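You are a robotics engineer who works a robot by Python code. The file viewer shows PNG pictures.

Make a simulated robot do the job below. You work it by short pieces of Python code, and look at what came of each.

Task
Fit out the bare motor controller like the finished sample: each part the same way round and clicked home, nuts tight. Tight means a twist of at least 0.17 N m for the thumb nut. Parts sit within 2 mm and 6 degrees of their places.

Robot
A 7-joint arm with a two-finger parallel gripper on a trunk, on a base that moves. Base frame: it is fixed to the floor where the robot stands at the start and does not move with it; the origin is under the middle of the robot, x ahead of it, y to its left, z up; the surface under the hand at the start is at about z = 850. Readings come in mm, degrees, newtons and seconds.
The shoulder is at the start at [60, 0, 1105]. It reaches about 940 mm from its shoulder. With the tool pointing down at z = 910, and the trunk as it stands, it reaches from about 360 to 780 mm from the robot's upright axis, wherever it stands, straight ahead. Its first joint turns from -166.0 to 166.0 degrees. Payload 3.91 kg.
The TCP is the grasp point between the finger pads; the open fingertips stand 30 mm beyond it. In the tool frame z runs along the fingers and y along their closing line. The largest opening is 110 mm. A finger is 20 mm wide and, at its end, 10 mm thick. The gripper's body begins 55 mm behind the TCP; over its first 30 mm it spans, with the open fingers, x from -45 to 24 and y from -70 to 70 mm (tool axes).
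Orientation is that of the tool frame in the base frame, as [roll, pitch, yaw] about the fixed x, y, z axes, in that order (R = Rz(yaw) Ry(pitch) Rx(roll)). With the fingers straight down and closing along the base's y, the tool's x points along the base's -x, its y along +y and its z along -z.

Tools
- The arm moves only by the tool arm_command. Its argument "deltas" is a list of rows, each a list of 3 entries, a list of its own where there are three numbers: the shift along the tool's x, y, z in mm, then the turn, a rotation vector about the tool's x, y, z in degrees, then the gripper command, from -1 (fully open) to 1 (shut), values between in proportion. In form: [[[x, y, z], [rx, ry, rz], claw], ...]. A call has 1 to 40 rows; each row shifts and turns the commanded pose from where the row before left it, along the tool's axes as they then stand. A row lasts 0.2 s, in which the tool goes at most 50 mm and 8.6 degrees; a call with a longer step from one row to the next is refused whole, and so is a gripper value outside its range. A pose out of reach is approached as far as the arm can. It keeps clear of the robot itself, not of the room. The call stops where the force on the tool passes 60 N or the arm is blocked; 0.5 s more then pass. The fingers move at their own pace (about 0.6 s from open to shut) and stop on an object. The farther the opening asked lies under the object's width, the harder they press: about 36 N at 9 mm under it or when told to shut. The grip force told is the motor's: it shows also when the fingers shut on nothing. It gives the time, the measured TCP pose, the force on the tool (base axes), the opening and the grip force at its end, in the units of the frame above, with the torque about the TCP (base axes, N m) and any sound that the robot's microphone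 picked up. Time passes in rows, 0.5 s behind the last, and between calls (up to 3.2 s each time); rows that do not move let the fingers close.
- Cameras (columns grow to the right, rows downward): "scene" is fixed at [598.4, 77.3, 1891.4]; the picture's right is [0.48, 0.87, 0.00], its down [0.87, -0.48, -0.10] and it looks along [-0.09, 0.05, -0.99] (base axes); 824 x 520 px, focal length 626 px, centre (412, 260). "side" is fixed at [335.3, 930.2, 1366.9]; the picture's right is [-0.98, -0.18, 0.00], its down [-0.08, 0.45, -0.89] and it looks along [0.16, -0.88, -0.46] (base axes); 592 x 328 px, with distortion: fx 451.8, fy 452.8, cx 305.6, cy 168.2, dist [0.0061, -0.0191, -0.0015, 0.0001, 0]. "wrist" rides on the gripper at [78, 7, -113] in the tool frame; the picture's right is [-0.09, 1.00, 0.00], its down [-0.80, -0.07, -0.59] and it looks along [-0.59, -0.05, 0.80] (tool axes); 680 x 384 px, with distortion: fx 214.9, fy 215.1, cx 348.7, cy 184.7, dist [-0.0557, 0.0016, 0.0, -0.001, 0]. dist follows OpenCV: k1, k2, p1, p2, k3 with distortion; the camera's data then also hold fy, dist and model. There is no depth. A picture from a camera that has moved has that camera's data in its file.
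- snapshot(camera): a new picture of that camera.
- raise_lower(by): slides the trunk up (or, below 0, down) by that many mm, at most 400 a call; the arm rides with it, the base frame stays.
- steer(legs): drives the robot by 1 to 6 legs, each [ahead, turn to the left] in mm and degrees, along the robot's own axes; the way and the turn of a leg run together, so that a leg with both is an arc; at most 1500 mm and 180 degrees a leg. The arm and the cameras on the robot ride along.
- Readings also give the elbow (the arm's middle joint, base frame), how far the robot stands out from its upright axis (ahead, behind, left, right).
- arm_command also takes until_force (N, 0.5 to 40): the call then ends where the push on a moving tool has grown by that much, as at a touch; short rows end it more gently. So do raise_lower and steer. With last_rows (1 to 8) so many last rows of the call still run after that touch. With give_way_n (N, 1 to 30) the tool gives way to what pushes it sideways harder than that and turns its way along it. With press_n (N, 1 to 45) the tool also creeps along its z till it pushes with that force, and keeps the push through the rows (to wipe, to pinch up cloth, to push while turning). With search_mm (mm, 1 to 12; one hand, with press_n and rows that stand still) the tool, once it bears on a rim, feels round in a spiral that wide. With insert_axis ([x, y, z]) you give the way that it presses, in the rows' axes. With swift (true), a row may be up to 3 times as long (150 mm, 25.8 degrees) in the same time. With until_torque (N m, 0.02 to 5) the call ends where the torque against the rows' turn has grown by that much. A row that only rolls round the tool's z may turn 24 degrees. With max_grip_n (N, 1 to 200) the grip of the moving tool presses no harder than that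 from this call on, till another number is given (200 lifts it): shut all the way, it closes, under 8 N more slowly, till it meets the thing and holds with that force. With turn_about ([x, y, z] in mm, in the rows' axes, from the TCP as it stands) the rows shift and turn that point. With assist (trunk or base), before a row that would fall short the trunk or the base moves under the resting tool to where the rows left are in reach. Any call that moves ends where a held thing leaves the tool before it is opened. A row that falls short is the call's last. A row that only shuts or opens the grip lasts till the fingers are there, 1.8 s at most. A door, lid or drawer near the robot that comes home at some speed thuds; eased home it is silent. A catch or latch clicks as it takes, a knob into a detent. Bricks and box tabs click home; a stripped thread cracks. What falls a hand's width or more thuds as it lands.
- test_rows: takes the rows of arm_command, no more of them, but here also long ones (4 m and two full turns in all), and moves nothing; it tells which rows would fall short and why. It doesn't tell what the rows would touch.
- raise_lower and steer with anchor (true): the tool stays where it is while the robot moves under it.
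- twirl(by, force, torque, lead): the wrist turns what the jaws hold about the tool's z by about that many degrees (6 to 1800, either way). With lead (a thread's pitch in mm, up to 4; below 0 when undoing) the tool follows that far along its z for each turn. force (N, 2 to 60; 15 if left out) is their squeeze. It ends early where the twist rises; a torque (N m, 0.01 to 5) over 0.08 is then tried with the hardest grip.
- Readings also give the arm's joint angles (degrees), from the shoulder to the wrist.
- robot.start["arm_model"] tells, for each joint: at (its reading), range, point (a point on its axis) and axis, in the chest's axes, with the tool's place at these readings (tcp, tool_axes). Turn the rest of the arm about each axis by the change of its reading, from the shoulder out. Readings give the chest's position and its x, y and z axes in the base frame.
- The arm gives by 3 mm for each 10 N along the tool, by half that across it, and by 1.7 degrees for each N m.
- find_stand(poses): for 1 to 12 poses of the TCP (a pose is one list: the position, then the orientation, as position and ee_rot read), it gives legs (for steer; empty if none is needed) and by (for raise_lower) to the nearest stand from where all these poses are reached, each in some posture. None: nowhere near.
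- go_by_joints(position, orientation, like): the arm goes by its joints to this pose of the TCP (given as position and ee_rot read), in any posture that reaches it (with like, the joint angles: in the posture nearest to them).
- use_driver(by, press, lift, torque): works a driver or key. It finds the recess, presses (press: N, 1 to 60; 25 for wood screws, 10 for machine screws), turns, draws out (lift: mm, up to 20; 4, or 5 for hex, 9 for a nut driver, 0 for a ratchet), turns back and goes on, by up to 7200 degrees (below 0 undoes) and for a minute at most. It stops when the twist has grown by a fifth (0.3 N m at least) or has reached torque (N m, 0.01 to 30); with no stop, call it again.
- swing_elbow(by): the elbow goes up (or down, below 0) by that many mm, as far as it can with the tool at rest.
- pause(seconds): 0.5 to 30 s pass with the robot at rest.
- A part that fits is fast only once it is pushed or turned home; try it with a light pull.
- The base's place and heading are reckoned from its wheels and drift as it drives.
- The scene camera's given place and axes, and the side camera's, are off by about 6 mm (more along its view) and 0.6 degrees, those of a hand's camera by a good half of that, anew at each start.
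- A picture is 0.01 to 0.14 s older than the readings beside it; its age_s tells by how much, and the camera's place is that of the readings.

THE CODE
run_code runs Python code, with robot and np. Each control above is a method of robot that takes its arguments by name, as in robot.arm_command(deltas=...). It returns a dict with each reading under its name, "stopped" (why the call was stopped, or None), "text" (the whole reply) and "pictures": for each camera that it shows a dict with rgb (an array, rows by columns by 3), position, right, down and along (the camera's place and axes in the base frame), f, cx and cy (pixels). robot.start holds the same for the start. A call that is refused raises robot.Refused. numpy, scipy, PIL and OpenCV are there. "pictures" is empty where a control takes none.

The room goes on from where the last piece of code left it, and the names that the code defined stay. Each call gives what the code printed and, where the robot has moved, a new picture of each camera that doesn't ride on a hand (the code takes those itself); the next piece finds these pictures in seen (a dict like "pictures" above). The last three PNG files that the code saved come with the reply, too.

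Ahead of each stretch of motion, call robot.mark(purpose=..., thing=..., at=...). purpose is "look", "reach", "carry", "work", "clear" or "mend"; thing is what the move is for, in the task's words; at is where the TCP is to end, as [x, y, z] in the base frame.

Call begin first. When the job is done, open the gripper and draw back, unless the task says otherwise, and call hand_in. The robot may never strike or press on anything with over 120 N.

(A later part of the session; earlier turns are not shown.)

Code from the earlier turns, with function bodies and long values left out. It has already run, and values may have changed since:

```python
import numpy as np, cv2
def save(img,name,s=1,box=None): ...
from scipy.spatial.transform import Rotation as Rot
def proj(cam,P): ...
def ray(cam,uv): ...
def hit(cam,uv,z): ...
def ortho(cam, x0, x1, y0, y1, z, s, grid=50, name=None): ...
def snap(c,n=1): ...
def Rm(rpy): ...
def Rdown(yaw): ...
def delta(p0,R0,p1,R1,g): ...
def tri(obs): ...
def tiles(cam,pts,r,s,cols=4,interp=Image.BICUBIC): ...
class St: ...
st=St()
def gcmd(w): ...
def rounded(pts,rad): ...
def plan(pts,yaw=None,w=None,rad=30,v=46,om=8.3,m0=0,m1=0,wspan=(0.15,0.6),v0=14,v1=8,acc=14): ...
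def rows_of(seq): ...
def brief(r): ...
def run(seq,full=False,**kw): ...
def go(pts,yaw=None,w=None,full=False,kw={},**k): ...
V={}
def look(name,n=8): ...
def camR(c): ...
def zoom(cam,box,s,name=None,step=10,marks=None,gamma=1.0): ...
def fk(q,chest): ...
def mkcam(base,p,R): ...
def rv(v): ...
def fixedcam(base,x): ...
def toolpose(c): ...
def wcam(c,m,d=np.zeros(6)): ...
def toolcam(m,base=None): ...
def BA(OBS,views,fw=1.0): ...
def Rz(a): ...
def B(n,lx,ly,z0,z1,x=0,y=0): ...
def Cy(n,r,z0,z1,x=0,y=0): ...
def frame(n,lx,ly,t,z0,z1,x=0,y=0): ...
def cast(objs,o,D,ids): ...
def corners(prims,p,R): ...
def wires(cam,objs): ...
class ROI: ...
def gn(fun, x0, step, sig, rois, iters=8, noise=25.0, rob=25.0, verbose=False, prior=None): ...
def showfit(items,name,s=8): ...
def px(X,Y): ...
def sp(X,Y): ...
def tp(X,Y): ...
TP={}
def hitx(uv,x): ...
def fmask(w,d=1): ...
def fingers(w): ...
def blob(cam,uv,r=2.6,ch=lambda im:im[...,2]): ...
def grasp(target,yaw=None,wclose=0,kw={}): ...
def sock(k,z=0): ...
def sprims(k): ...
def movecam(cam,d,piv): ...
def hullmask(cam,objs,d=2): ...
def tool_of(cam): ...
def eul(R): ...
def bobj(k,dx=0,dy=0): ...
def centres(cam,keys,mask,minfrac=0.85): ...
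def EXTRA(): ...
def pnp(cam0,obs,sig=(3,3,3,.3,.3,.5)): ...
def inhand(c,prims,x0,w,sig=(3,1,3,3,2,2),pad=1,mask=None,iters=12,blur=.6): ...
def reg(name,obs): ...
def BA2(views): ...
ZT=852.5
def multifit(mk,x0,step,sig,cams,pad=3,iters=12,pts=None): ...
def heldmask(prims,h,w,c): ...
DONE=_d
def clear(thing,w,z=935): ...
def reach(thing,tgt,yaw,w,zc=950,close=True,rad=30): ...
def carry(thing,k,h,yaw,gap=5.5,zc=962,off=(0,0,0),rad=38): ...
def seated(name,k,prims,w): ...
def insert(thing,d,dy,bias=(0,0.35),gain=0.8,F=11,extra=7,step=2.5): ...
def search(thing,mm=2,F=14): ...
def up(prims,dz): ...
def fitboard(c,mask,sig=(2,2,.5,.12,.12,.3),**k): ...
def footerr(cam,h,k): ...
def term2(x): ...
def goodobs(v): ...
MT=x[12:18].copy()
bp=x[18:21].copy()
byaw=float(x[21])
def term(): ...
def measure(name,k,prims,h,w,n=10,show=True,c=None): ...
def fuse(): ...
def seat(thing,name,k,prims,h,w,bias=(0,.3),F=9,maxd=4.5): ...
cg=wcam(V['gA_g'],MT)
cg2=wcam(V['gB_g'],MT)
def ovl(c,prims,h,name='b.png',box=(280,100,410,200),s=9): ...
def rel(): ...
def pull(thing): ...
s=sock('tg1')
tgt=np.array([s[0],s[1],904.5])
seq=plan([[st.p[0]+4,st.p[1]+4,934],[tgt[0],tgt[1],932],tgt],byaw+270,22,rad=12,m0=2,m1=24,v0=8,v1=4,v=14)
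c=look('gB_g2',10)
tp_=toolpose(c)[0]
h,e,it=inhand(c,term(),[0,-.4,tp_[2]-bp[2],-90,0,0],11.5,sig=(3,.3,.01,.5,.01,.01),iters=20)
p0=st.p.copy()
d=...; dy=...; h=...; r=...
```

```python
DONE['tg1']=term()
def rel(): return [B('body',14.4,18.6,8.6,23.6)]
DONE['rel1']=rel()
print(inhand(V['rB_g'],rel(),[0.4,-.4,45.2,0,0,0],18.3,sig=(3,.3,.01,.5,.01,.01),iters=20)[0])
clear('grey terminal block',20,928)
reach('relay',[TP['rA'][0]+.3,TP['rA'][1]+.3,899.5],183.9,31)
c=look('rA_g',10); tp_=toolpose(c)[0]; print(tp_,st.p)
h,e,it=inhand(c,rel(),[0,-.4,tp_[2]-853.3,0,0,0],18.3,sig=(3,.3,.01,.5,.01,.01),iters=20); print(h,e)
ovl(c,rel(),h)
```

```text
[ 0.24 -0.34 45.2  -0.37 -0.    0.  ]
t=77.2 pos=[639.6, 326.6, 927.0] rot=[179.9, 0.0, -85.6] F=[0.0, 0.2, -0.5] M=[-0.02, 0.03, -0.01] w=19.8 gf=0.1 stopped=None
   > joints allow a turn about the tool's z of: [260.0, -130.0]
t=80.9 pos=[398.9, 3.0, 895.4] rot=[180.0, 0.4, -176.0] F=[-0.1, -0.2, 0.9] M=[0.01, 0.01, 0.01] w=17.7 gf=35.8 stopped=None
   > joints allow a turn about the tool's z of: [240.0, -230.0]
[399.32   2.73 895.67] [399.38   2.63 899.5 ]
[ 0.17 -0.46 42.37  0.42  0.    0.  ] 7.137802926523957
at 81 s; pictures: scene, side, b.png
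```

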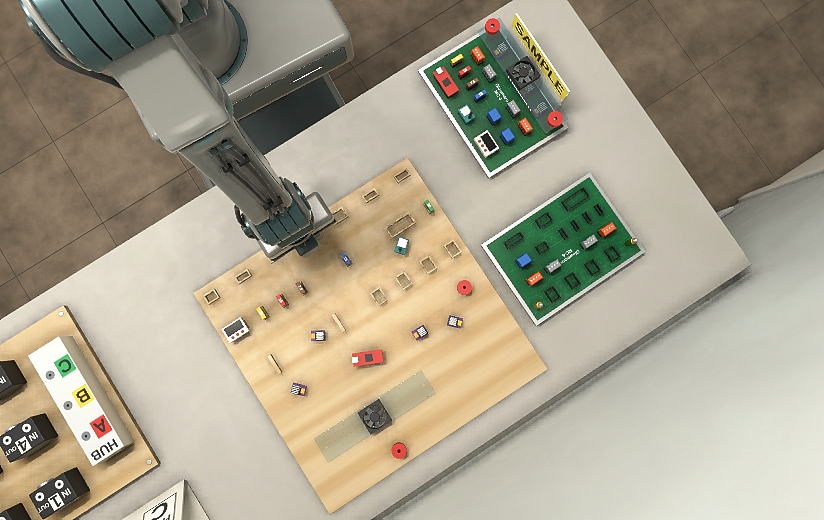

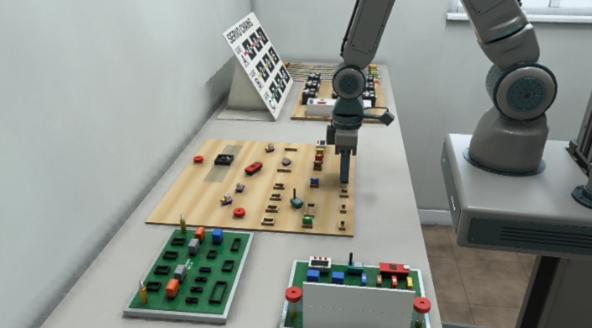

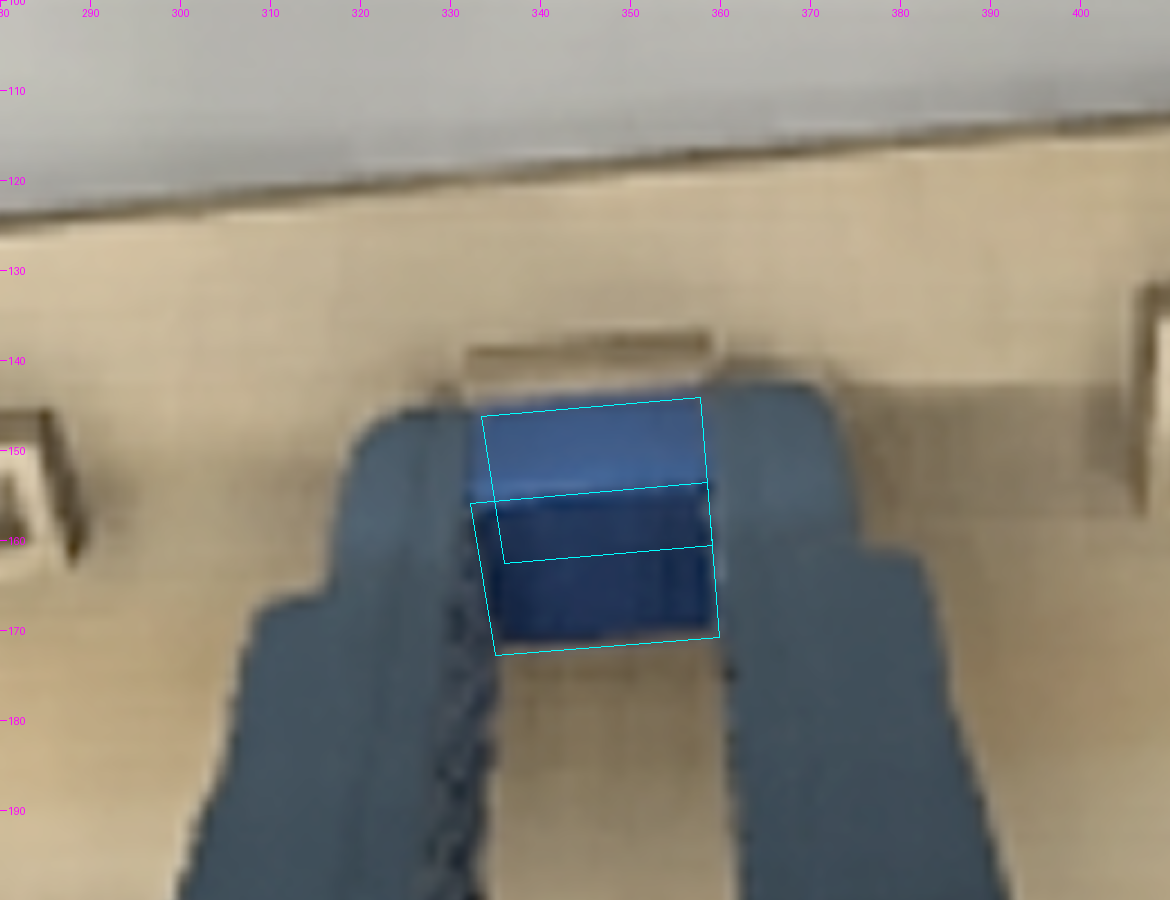

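```python
st.p[2]-=2.2   # the commanded height lay below my estimate after the last force stop
h=np.array([0.4,-0.4,42.5,0,0,0])
carry('relay','rel2',h,byaw+180,gap=6,off=(0.3,0,0))
ok=seat('relay','rA','rel2',rel(),h,17.7,bias=(0,.25))
```

```text
t=84.0 pos=[605.3, 330.8, 916.0] rot=[180.0, 0.4, -176.0] F=[-0.3, -0.1, -0.1] M=[-0.01, 0.02, 0.01] w=17.7 gf=35.8 stopped=None
   > joints allow a turn about the tool's z of: [170.0, -230.0]
board: n 10 rms px 0.18 max 0.75 tool [604.43 330.76 916.39] [ 179.96    0.33 -176.27] | readings [604.97 331.09 916.73] [ 179.92    0.34 -176.02] | cmd (array([603.81, 331.65, 916.7 ]), 184.37710789783384)
-> to socket [ -1.17   0.85 -12.58] yaw 0.65
t=86.2 pos=[603.8, 331.0, 903.1] rot=[180.0, 0.3, -176.0] F=[0.6, -0.7, -4.3] M=[0.0, -0.03, -0.02] w=17.7 gf=36.3 stopped=stopped in row 9: the force on the tool changed by as much as was asked; the commanded pose now lies on the row's line, as far along as the tool got
   > joints allow a turn about the tool's z of: [170.0, -230.0]
   > heard: snap
   > stopped in row 9: the force on the tool changed by as much as was asked; the commanded pose now lies on the row's line, as far along as the tool got
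sank 12.9 of 12.6
already bears a pull of 4.3 N: HOLDS
board: n 10 rms px 0.17 max 0.63 tool [604.13 331.68 902.99] [-179.99    0.27 -176.22] | readings [604.51 330.75 903.29] [ 179.98    0.27 -175.97] | cmd (array([602.83, 332.16, 902.8 ]), 184.37710789783384)
-> to socket [-0.82 -0.04  0.82] yaw 0.59
at 86 s; pictures: scene, side, a.png
```

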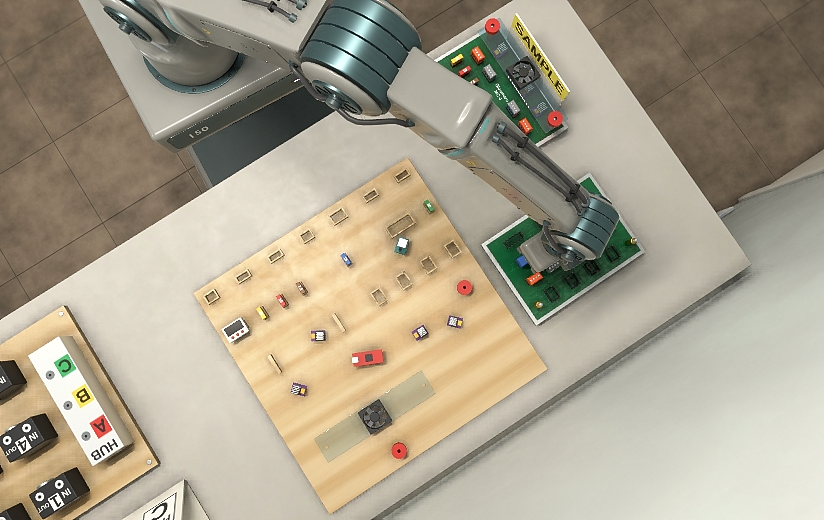

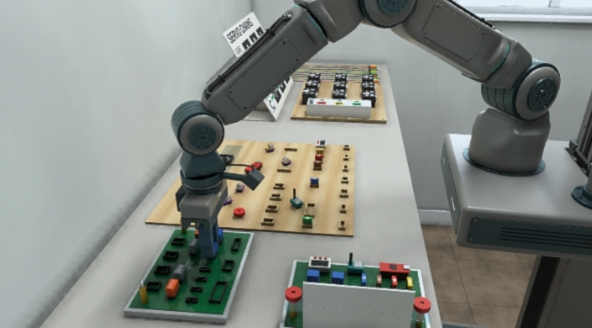

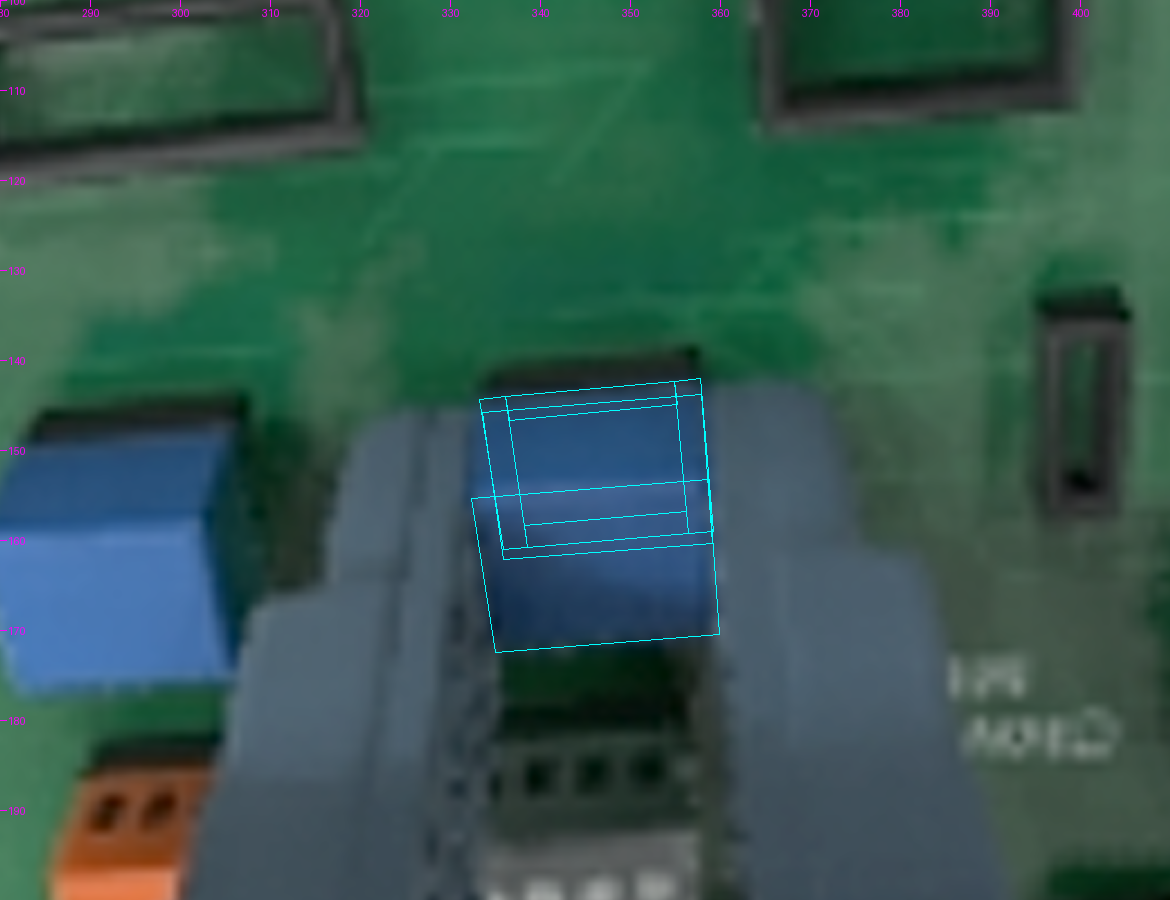

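```python
DONE['rel2']=rel()
def insert(thing,d,dy,bias=(0,0.25),gain=0.85,F=9,extra=7,step=2.5):
    R=Rz(st.yaw-180); e=(d[:2]-(R@np.r_[bias,0])[:2])*gain; dyaw=float(np.clip(dy,-4,4))*(0.8 if abs(dy)>.7 else 0)
    robot.mark(purpose='work',thing=thing,at=[float(st.p[0]+e[0]),float(st.p[1]+e[1]),float(st.p[2]+d[2])])
    pa=st.p+np.r_[e,-0.8]; n=int(np.ceil((-d[2]+extra)/step)); y=st.yaw+dyaw
    seq=[(pa,y,0)]+[(pa+[0,0,-step*i],y,0) for i in range(1,n+1)]; seq.append((seq[-1][0]+[0,0,-0.9],y,0))
    zr=st.r['position'][2]; r=run(seq,until_force=F,last_rows=1)
    if r['stopped']: st.p[2]=r['position'][2]-0.5-r['force'][2]*0.3
    print('sank %.1f of %.1f'%(zr-r['position'][2],-d[2])); return r
def clear(thing,w,z=935):
    robot.mark(purpose='clear',thing=thing,at=[float(st.p[0]),float(st.p[1]),z])
    p=st.p.copy(); seq=[]
    if st.r['force'][2]<-2.5: p=p-[0,0,1.0]; seq.append((p,st.yaw,w))
    seq.append((p,st.yaw,w)); w0,p0=st.w,st.p; st.w=w; st.p=p; seq+=plan([[p[0],p[1],z]],v0=8,v1=16); st.w,st.p=w0,p0
    r=run(seq); st.p[2]+=0.8*(r['position'][2]-0.3-st.p[2]); return r
clear('relay',26,928)
reach('blue 15 A fuse',[TP['f15'][0]+.2,TP['f15'][1]+.3,899],183.9,18)
c=look('f15_g',12); tp_=toolpose(c)[0]; print(tp_,st.p)
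zoom(c,(310,120,385,195),15,'b.png',gamma=.7); zoom(c,(0,90,420,230),3.6,'a.png')
```

```text
t=88.2 pos=[603.3, 332.0, 930.4] rot=[180.0, 0.4, -176.0] F=[-0.1, -0.1, 0.3] M=[0.0, 0.01, -0.02] w=26.0 gf=0.0 stopped=None
   > joints allow a turn about the tool's z of: [170.0, -230.0]
t=91.3 pos=[464.0, 41.6, 899.2] rot=[-179.9, 0.3, -175.9] F=[1.1, 0.3, 0.1] M=[0.01, -0.01, 0.0] w=5.7 gf=36.3 stopped=None
   > joints allow a turn about the tool's z of: [230.0, -230.0]
[463.8   41.73 899.03] [464.78  41.53 899.  ]
at 91 s; pictures: scene, side, b.png, a.png
```

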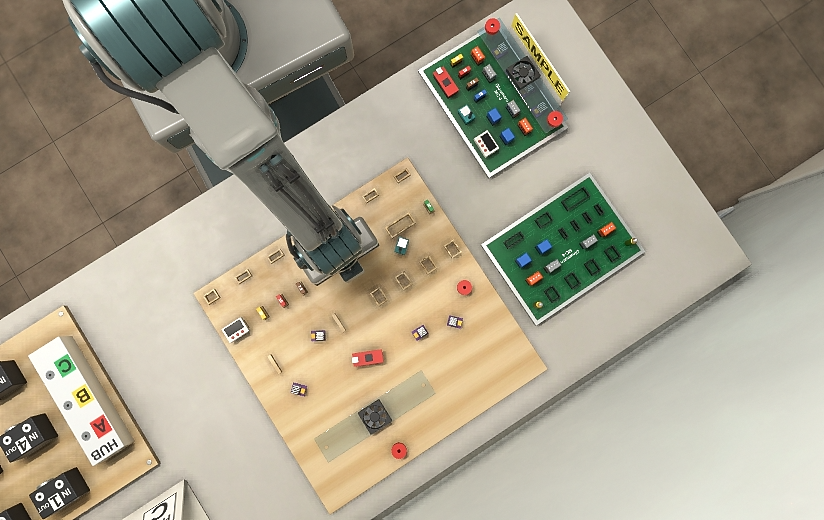

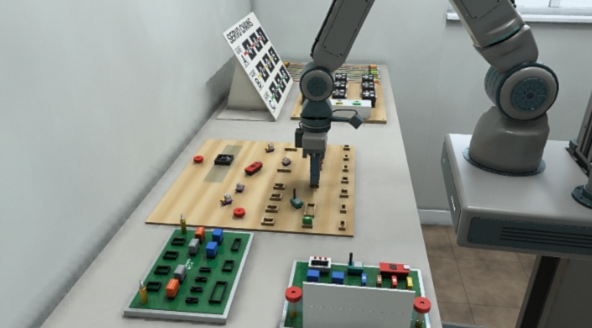

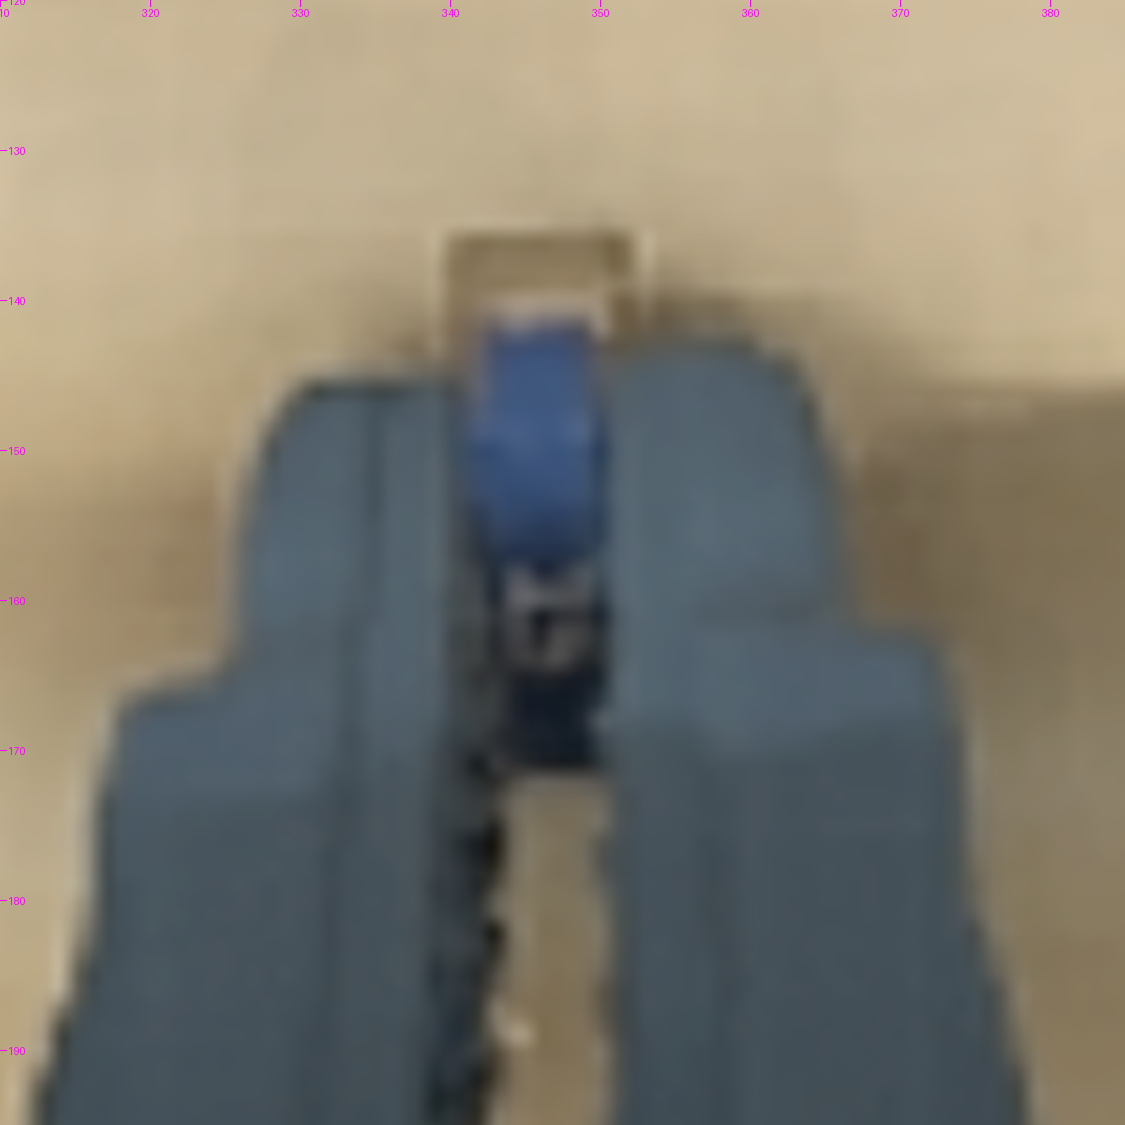

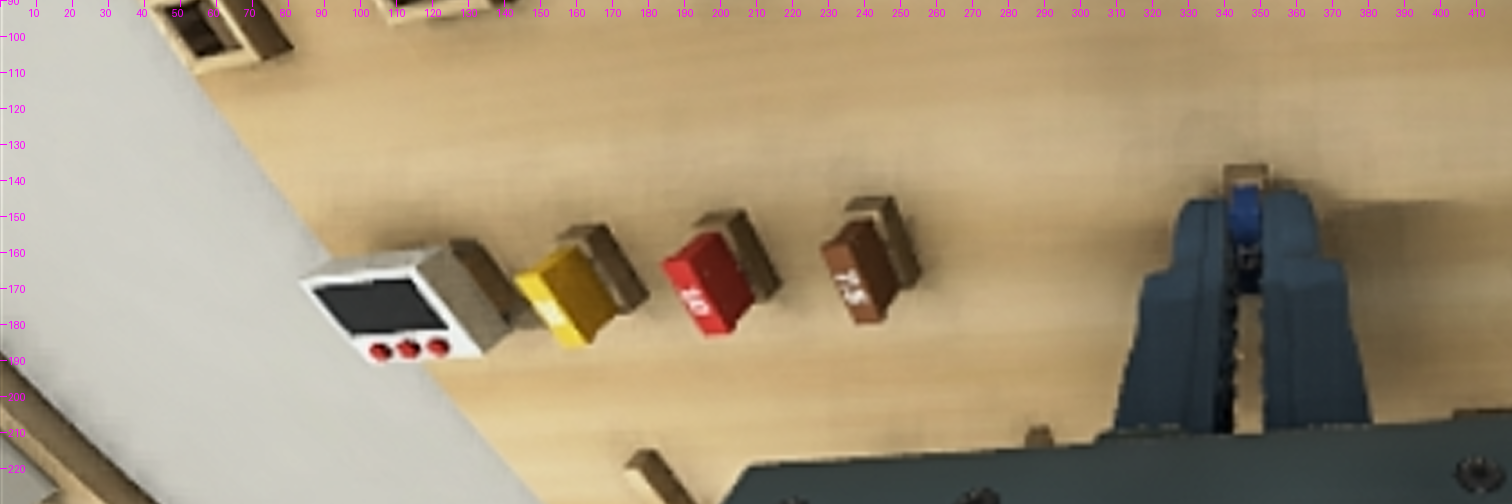

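```python
def fuse(): return [B('head',20,6.5,19,22),B('body',18,5,8,19)]
def hitz(uv,z):
    tc=toolcam(MT); d=ray(tc,np.array(uv,float)); return tc['position']+d*(z-tc['position'][2])/d[2]
# shape from the tray pictures of the red and brown fuses
cf=wcam(c,MT); its=[]
for k in('f10','f75','f20'):
    mk=lambda x:[([B('h',x[4],x[5],x[3]-x[6],x[3]),B('h2',x[7],x[8],x[9],x[3]-x[6])]+frame('n',20.3,8.7,2.2,0,7.5),np.array([x[0],x[1],ZT]),Rz(x[2]))]
    y,e,it=multifit(mk,[TP[k][0],TP[k][1],3.8,23.5,20,6.5,3,18,5,9.5],[.3,.3,1,.4,.4,.4,.6,.4,.4,.6],[2,2,1,2,1,1,1.5,1,1,2],[cf,cg,cg2][:2 if k=='f75' else 3],iters=16); print(k,y,round(e,1)); its+=it; TP[k]=np.array([y[0],y[1],ZT+y[3],y[2]])
showfit(its,'a.png')
def vprof(c,u0=344,u1=349,v0=136,v1=178): im=c['rgb'].astype(float); print(np.c_[np.arange(v0,v1),im[v0:v1,u0:u1].mean(1)].round(0).astype(int).T)
vprof(c)
for uv,z in(((346.7,171.5),23.1),((346.4,161.3),23.1),((346,141.2),37)): print(uv,hitz(uv,z))
```

```text
f10 [472.78 -81.01   4.17  23.05  19.28   6.45   3.13  18.54   5.49   8.82] 20.4
f75 [470.   -44.13   5.02  23.37  19.41   6.41   2.96  18.03   5.84   9.51] 18.8
f20 [ 475.28 -118.07    3.65   22.71   19.74    6.58    1.98   18.65    5.61    8.77] 19.8
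[[136 137 138 139 140 141 142 143 144 145 146 147 148 149 150 151 152 153 154 155 156 157 158 159 160 161 162 163 164 165 166 167 168 169 170 171 172 173 174
  175 176 177]
 [106 104 110 115 133 106  62  38  35  36  36  36  38  39  34  32  30  28  24  22  19  17  26  43  51  27  31  34  33  15  10   9  10  11  11  19  54  71  80
   81  84  85]
 [ 88  86  91  95 116  96  64  50  52  54  55  56  59  59  54  52  49  46  40  35  30  25  32  46  52  28  32  34  33  17  13  12  14  14  14  20  51  66  73
   73  75  76]
 [ 59  58  62  67  94  90  78  77  86  90  92  93  98  98  92  88  84  79  69  60  51  42  43  52  56  32  34  36  35  20  18  18  19  20  19  21  47  55  58
   56  58  59]]
(346.7, 171.5) [-9.47 -1.24 23.1 ]
(346.4, 161.3) [-0.49 -0.61 23.1 ]
(346, 141.2) [ 9.17 -0.09 37.  ]
at 91 s; pictures: a.png
```

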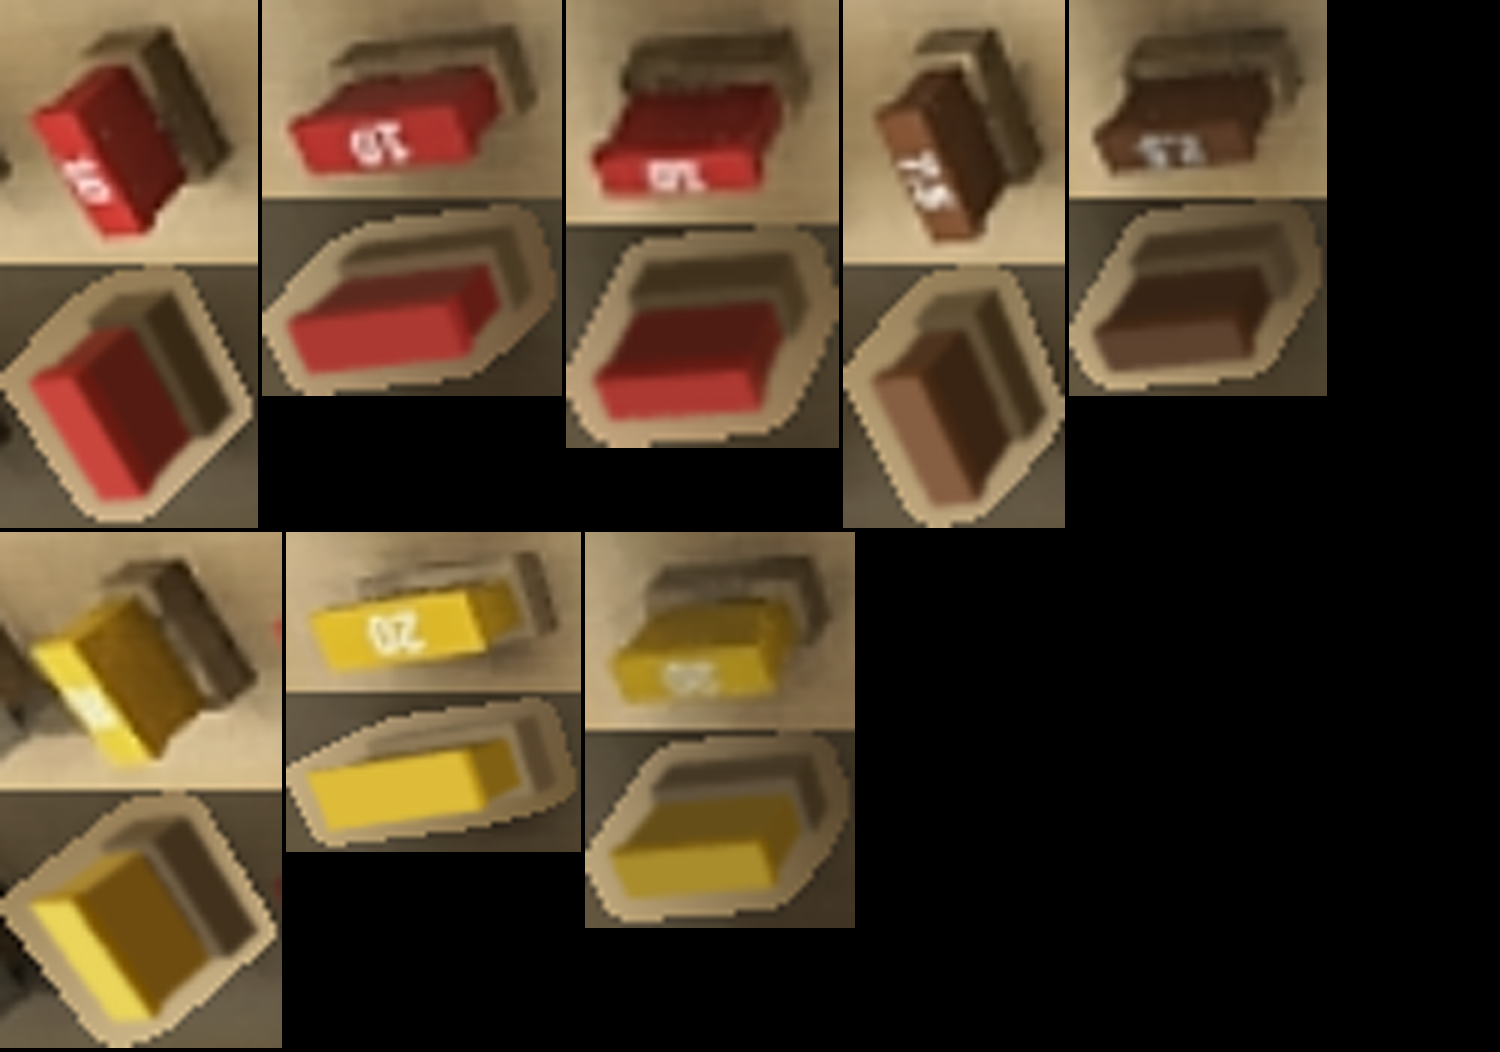

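```python
def fuse(): return [B('head',19.7,6.5,19,22),B('body',18.4,5.5,8,19)]
def fusehand(c,ztray=853.7):
    z=toolpose(c)[0][2]-ztray; im=c['rgb'].astype(float)[:,345:349].mean(1)
    def edge(v0,v1):
        g=np.linalg.norm(im[v0+1:v1+1]-im[v0:v1],axis=1); i=int(np.argmax(g)); a,b=max(i-1,0),min(i+2,len(g)); return v0+.5+(g[a:b]*np.arange(a,b)).sum()/g[a:b].sum()
    vb,vf=edge(167,178),edge(139,146)
    xb,xf=hitz((346.7,vb),z-22)[0]+9.85,hitz((346,vf),z-8)[0]-9.2
    print('fuse edges %.1f %.1f -> x %.2f %.2f z %.1f'%(vb,vf,xb,xf,z)); return np.array([0.6*xb+0.4*xf,-0.4,z,0,0,0])
h=fusehand(c)
carry('blue 15 A fuse','f15',h,byaw+180,gap=6,off=(-0.3,0.2,0))
ok=seat('blue 15 A fuse','f15','f15',fuse(),h,5.7,bias=(0,.15))
```

```text
fuse edges 171.6 141.4 -> x 0.10 -0.36 z 45.3
t=94.4 pos=[598.9, 371.8, 922.1] rot=[179.7, 0.1, -175.5] F=[-0.6, -0.6, -0.6] M=[0.02, -0.04, -0.02] w=5.7 gf=36.1 stopped=None
   > joints allow a turn about the tool's z of: [160.0, -230.0]
board: n 10 rms px 0.18 max 0.47 tool [599.   372.32 921.1 ] [ 179.69    0.07 -175.74] | readings [599.35 372.1  921.44] [ 179.72    0.08 -175.53] | cmd (array([599.52, 373.7 , 919.53]), 184.37710789783384)
-> to socket [  0.78   0.93 -14.47] yaw 0.12
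t=96.7 pos=[600.6, 373.8, 913.5] rot=[179.7, 0.0, -175.5] F=[-0.5, -0.2, 3.7] M=[-0.02, 0.0, 0.01] w=5.7 gf=35.8 stopped=None
   > joints allow a turn about the tool's z of: [160.0, -230.0]
   > a touch in row 8; it went on from row 11
sank 8.6 of 14.5
board: n 11 rms px 0.20 max 0.56 tool [600.27 373.3  912.12] [ 179.7     0.02 -175.69] | readings [600.87 373.54 912.92] [ 179.72    0.05 -175.55] | cmd (array([600.2 , 374.36, 895.33]), 184.37710789783384)
-> to socket [-0.45 -0.04 -5.48] yaw 0.07
at 97 s; pictures: scene, side, a.png
```

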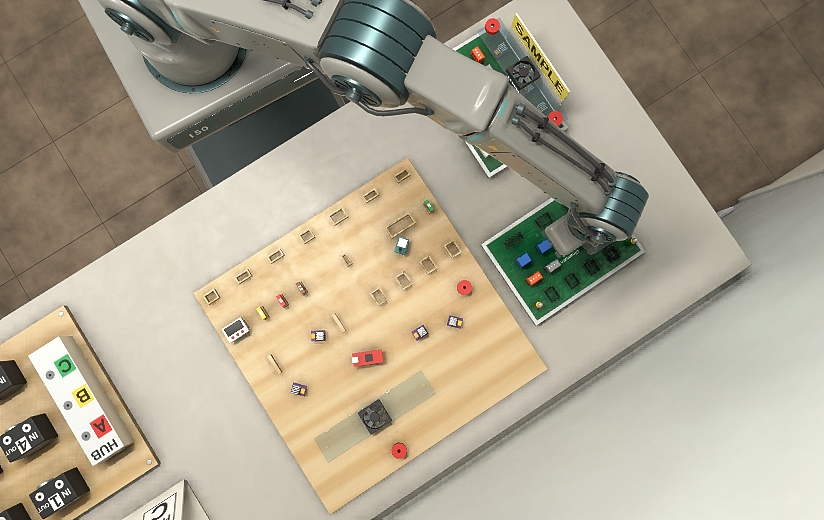

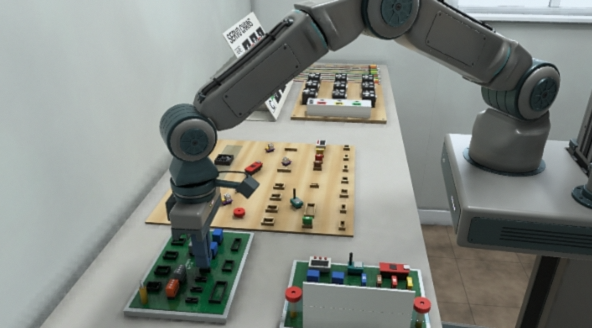

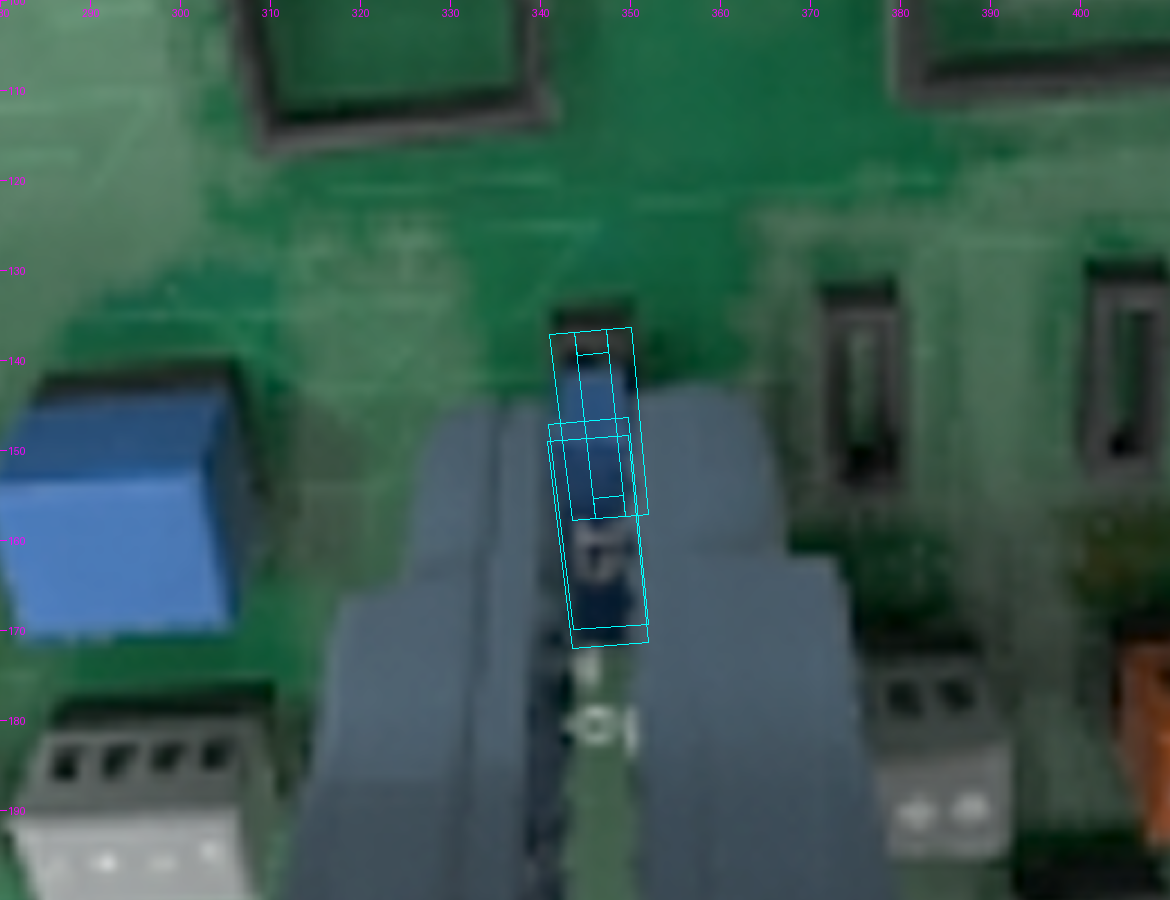

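```python
st.p[2]=st.r['position'][2]-0.5-st.r['force'][2]*.3
def insert(thing,d,dy,bias=(0,0.25),gain=0.85,F=9,extra=7,step=2.5):
    R=Rz(st.yaw-180); e=(d[:2]-(R@np.r_[bias,0])[:2])*gain; dyaw=float(np.clip(dy,-4,4))*(0.8 if abs(dy)>.7 else 0)
    robot.mark(purpose='work',thing=thing,at=[float(st.p[0]+e[0]),float(st.p[1]+e[1]),float(st.p[2]+d[2])])
    pa=st.p+np.r_[e,-0.8]; n=int(np.ceil((-d[2]+extra)/step)); y=st.yaw+dyaw
    seq=[(pa,y,0)]+[(pa+[0,0,-step*i],y,0) for i in range(1,n+1)]; seq.append((seq[-1][0]+[0,0,-0.9],y,0))
    zr=st.r['position'][2]; r=run(seq,until_force=F,last_rows=1)
    if r['stopped'] or 'a touch' in r['text']: st.p[2]=r['position'][2]-0.3-r['force'][2]*0.3
    print('sank %.1f of %.1f'%(zr-r['position'][2],-d[2])); return r
def search(thing,mm=2,F=13):
    robot.mark(purpose='work',thing=thing,at=[float(v) for v in st.p+[0,0,-5]])
    r=run([(st.p.copy(),st.yaw,0)]*2,press_n=F,search_mm=mm)
    st.p=np.array(r['position'],float); return r
r=search('blue 15 A fuse')
if 'snap' in r['text']: ok=pull('blue 15 A fuse')
measure('f15_in2','f15',fuse(),h,5.7,n=6)
```

```text
t=101.4 pos=[599.3, 373.1, 906.9] rot=[179.6, 0.5, -175.7] F=[-1.9, -1.6, 3.2] M=[-0.09, 0.06, 0.01] w=5.7 gf=35.8 stopped=stopped in row 2: it sank and bears again, or is held from two sides; the commanded pose is now the measured one
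   > mean force: [-1.6, -0.1, 7.44]
   > joints allow a turn about the tool's z of: [170.0, -230.0]
   > the tool went since the first touch: [-1.0, 0.0, -5.6]
   > heard: snap
   > stopped in row 2: it sank and bears again, or is held from two sides; the commanded pose is now the measured one
t=103.4 pos=[599.3, 373.0, 907.1] rot=[179.5, 0.5, -175.6] F=[-1.0, -2.3, -0.1] M=[-0.04, 0.08, 0.02] w=5.7 gf=36.7 stopped=stopped in row 8: the force on the tool changed by as much as was asked; the commanded pose now lies on the row's line, as far along as the tool got
   > joints allow a turn about the tool's z of: [170.0, -230.0]
   > stopped in row 8: the force on the tool changed by as much as was asked; the commanded pose now lies on the row's line, as far along as the tool got
pull: rose 0.2, now 0.1 N HOLDS
board: n 11 rms px 0.18 max 0.44 tool [599.27 373.15 906.52] [ 179.55    0.5  -175.68] | readings [599.38 373.14 906.74] [ 179.54    0.53 -175.57] | cmd (array([599.3, 373.1, 907.1]), 184.37710789783384)
-> to socket [ 0.18 -0.04  0.11] yaw 0.06
at 103 s; pictures: scene, side, a.png
```

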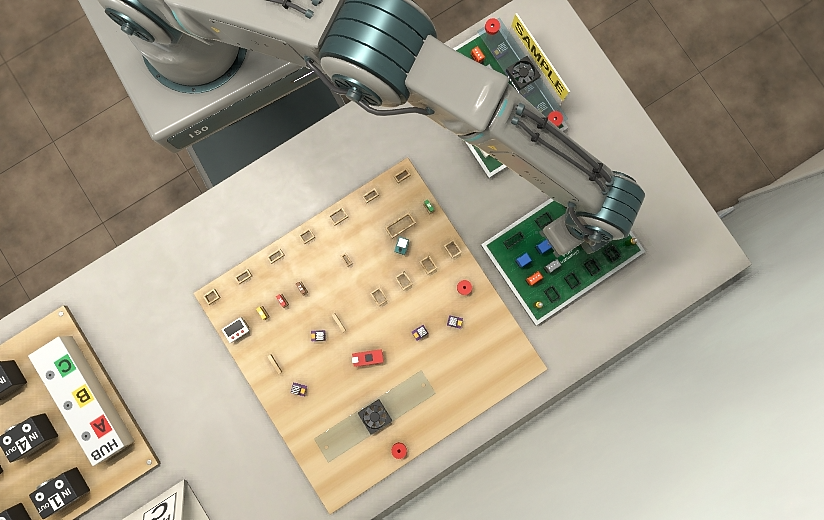

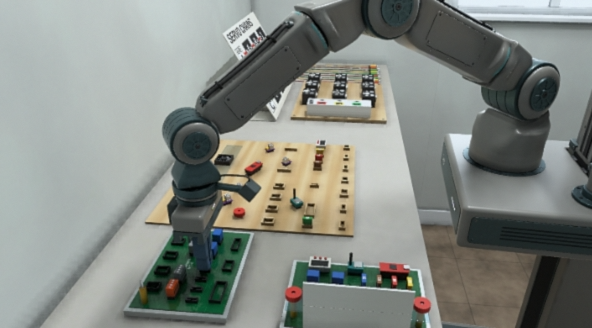

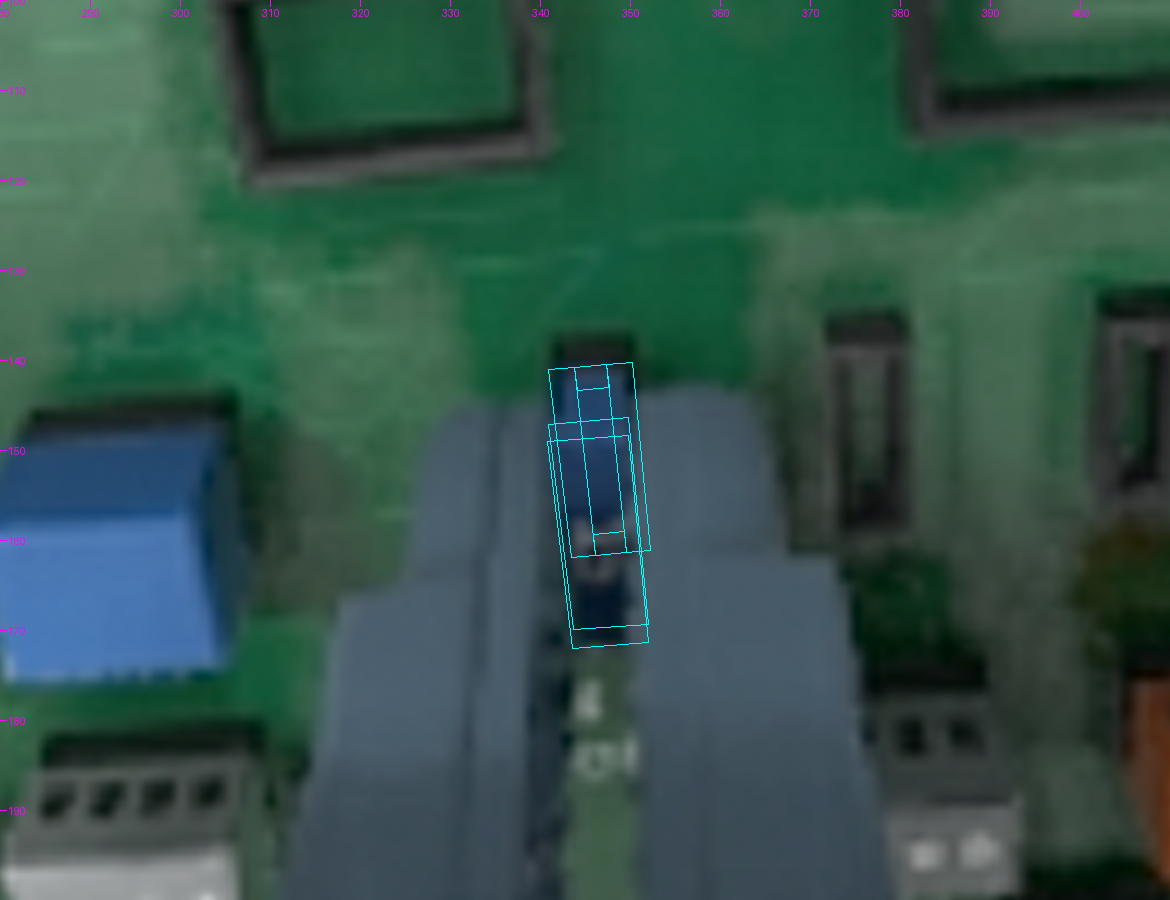

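```python
DONE['f15']=fuse()
st.Rc=None
def rows_of(seq):
    p,R=st.p,(Rdown(st.yaw) if st.Rc is None else st.Rc); rows=[]
    for q,yy,w in seq:
        rows.append(delta(p,R,q,Rdown(yy),gcmd(w))); p,R=q,Rdown(yy)
    return rows
def reach(thing,tgt,yaw,w,zc=950,close=True,rad=30,upright=False,purpose='reach'):
    robot.mark(purpose=purpose,thing=thing,at=list(map(float,tgt)))
    seq=plan([[st.p[0],st.p[1],max(zc,st.p[2]+1)],[tgt[0],tgt[1],zc],tgt],yaw,w,rad=rad,m0=12,m1=35,v0=16,v1=5)
    if close: seq.append((seq[-1][0],seq[-1][1],0))
    if upright: st.Rc=Rot.from_matrix([Rm(st.r['ee_rot']),Rm(st.r['ee_rot']),Rm(st.r['ee_rot']),Rdown(st.yaw)]).mean().as_matrix()
    try: return run(seq)
    finally: st.Rc=None
def seat(thing,name,k,prims,h,w,bias=(0,.2),F=9,maxd=4.5):
    d,dy=measure(name+'_s',k,prims,h,w)
    if np.hypot(*d[:2])>maxd or abs(dy)>4 or not -18<d[2]<-8: print('unexpected offset, not pressing'); return False
    n=np.hypot(*d[:2]); r=insert(thing,d,dy,bias=bias,gain=max(.65,1-.35/n),F=F); st.searched=False
    if 'snap' not in r['text'] and 'a touch' in r['text']:
        d2,_=measure(name+'_rim',k,prims,h,w,n=6)
        if np.hypot(*d2[:2])<2 and -8<d2[2]: r=search(thing); st.searched=True
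    ok=False
    if 'snap' in r['text']: ok=pull(thing)
    measure(name+'_in',k,prims,h,w,n=6); return ok
clear('blue 15 A fuse',13,928)
reach('brown 7.5 A fuse',[TP['f75'][0]+.3,TP['f75'][1]+.3,898.5],183.9,18,upright=True)
c=look('f75_g',12); print(toolpose(c)[0],st.p); h=fusehand(c)
ovl(c,fuse(),h,box=(310,120,385,195),s=12)
```

```text
t=104.7 pos=[598.7, 373.8, 927.7] rot=[179.5, 0.5, -175.6] F=[0.2, -0.3, 0.6] M=[-0.03, 0.0, 0.03] w=12.6 gf=0.1 stopped=None
   > joints allow a turn about the tool's z of: [160.0, -230.0]
t=108.4 pos=[471.4, -43.7, 896.2] rot=[180.0, 0.6, -175.9] F=[0.0, -0.2, 0.6] M=[-0.03, 0.02, -0.01] w=5.6 gf=36.0 stopped=None
   > joints allow a turn about the tool's z of: [240.0, -220.0]
[470.96 -43.86 896.41] [470.3  -43.83 898.5 ]
fuse edges 174.6 143.6 -> x -0.91 -0.96 z 42.7
at 108 s; pictures: scene, side, b.png
```

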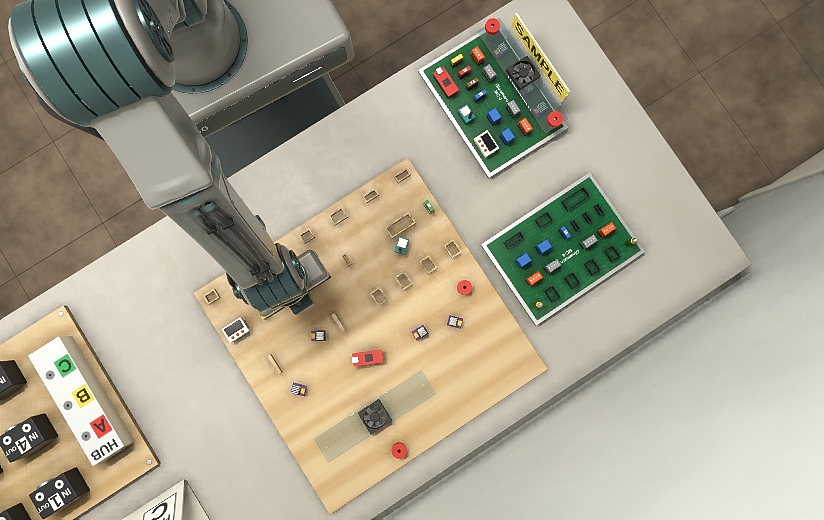

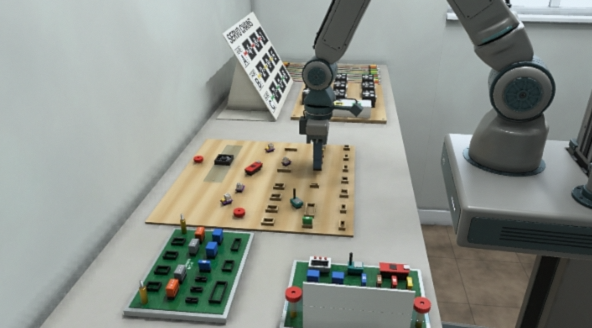

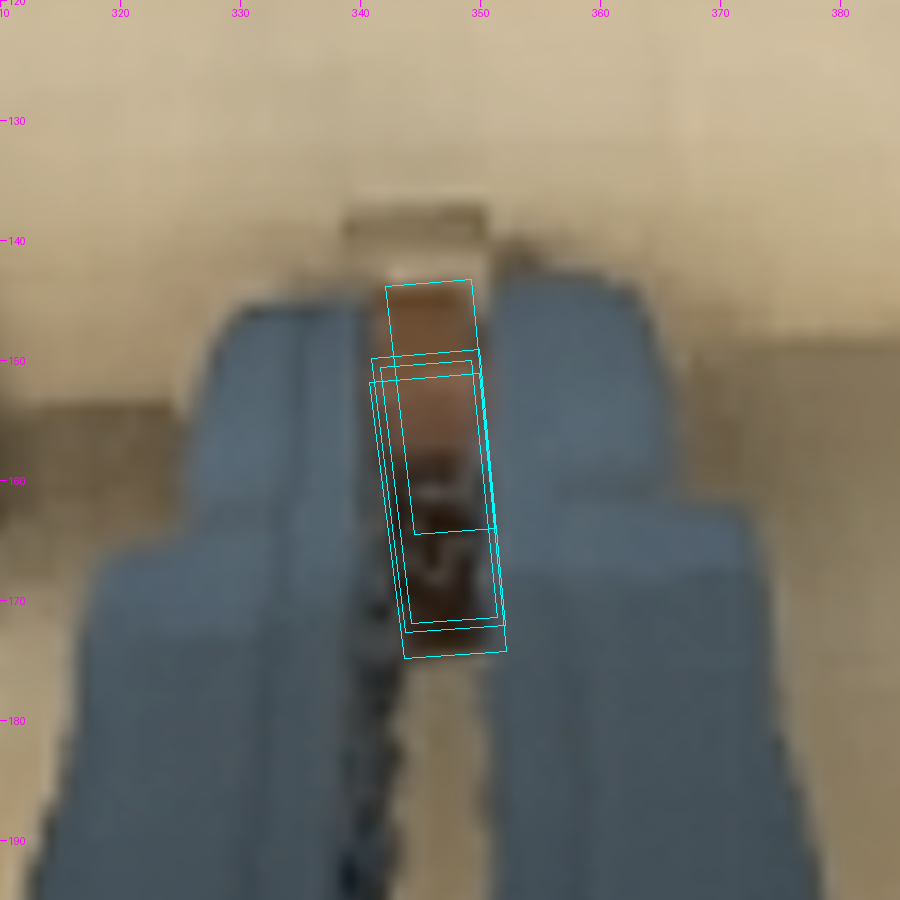

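```python
carry('brown 7.5 A fuse','f75',h,byaw+180,gap=6,off=(0,0.3,0))
ok=seat('brown 7.5 A fuse','f75','f75',fuse(),h,5.6,bias=(0.1,0.05))
```

```text
t=112.0 pos=[597.3, 397.6, 916.7] rot=[179.8, 0.4, -175.6] F=[-0.5, -0.1, 0.5] M=[0.0, 0.02, -0.02] w=5.6 gf=35.7 stopped=None
   > joints allow a turn about the tool's z of: [160.0, -230.0]
board: n 9 rms px 0.18 max 0.36 tool [597.29 397.77 916.42] [ 179.76    0.47 -175.59] | readings [597.45 397.5  916.52] [ 179.83    0.47 -175.5 ] | cmd (array([597.15, 397.66, 916.91]), 184.37710789783384)
-> to socket [ -0.48  -0.62 -12.41] yaw -0.04
t=114.4 pos=[599.0, 396.9, 901.3] rot=[179.9, 0.3, -175.6] F=[-0.2, -0.6, -5.6] M=[-0.01, -0.01, 0.01] w=5.6 gf=36.1 stopped=stopped in row 10: the force on the tool changed by as much as was asked; the commanded pose now lies on the row's line, as far along as the tool got
   > joints allow a turn about the tool's z of: [160.0, -230.0]
   > heard: snap
   > stopped in row 10: the force on the tool changed by as much as was asked; the commanded pose now lies on the row's line, as far along as the tool got
sank 15.4 of 12.4
already bears a pull of 5.6 N: HOLDS
board: n 9 rms px 0.15 max 0.33 tool [598.07 397.51 901.71] [ 179.83    0.38 -175.58] | readings [598.57 397.11 901.31] [ 179.9     0.39 -175.52] | cmd (array([596.77, 397.22, 902.68]), 184.37710789783384)
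-> to socket [-1.19 -0.3   2.3 ] yaw -0.04
at 114 s; pictures: scene, side, a.png
```

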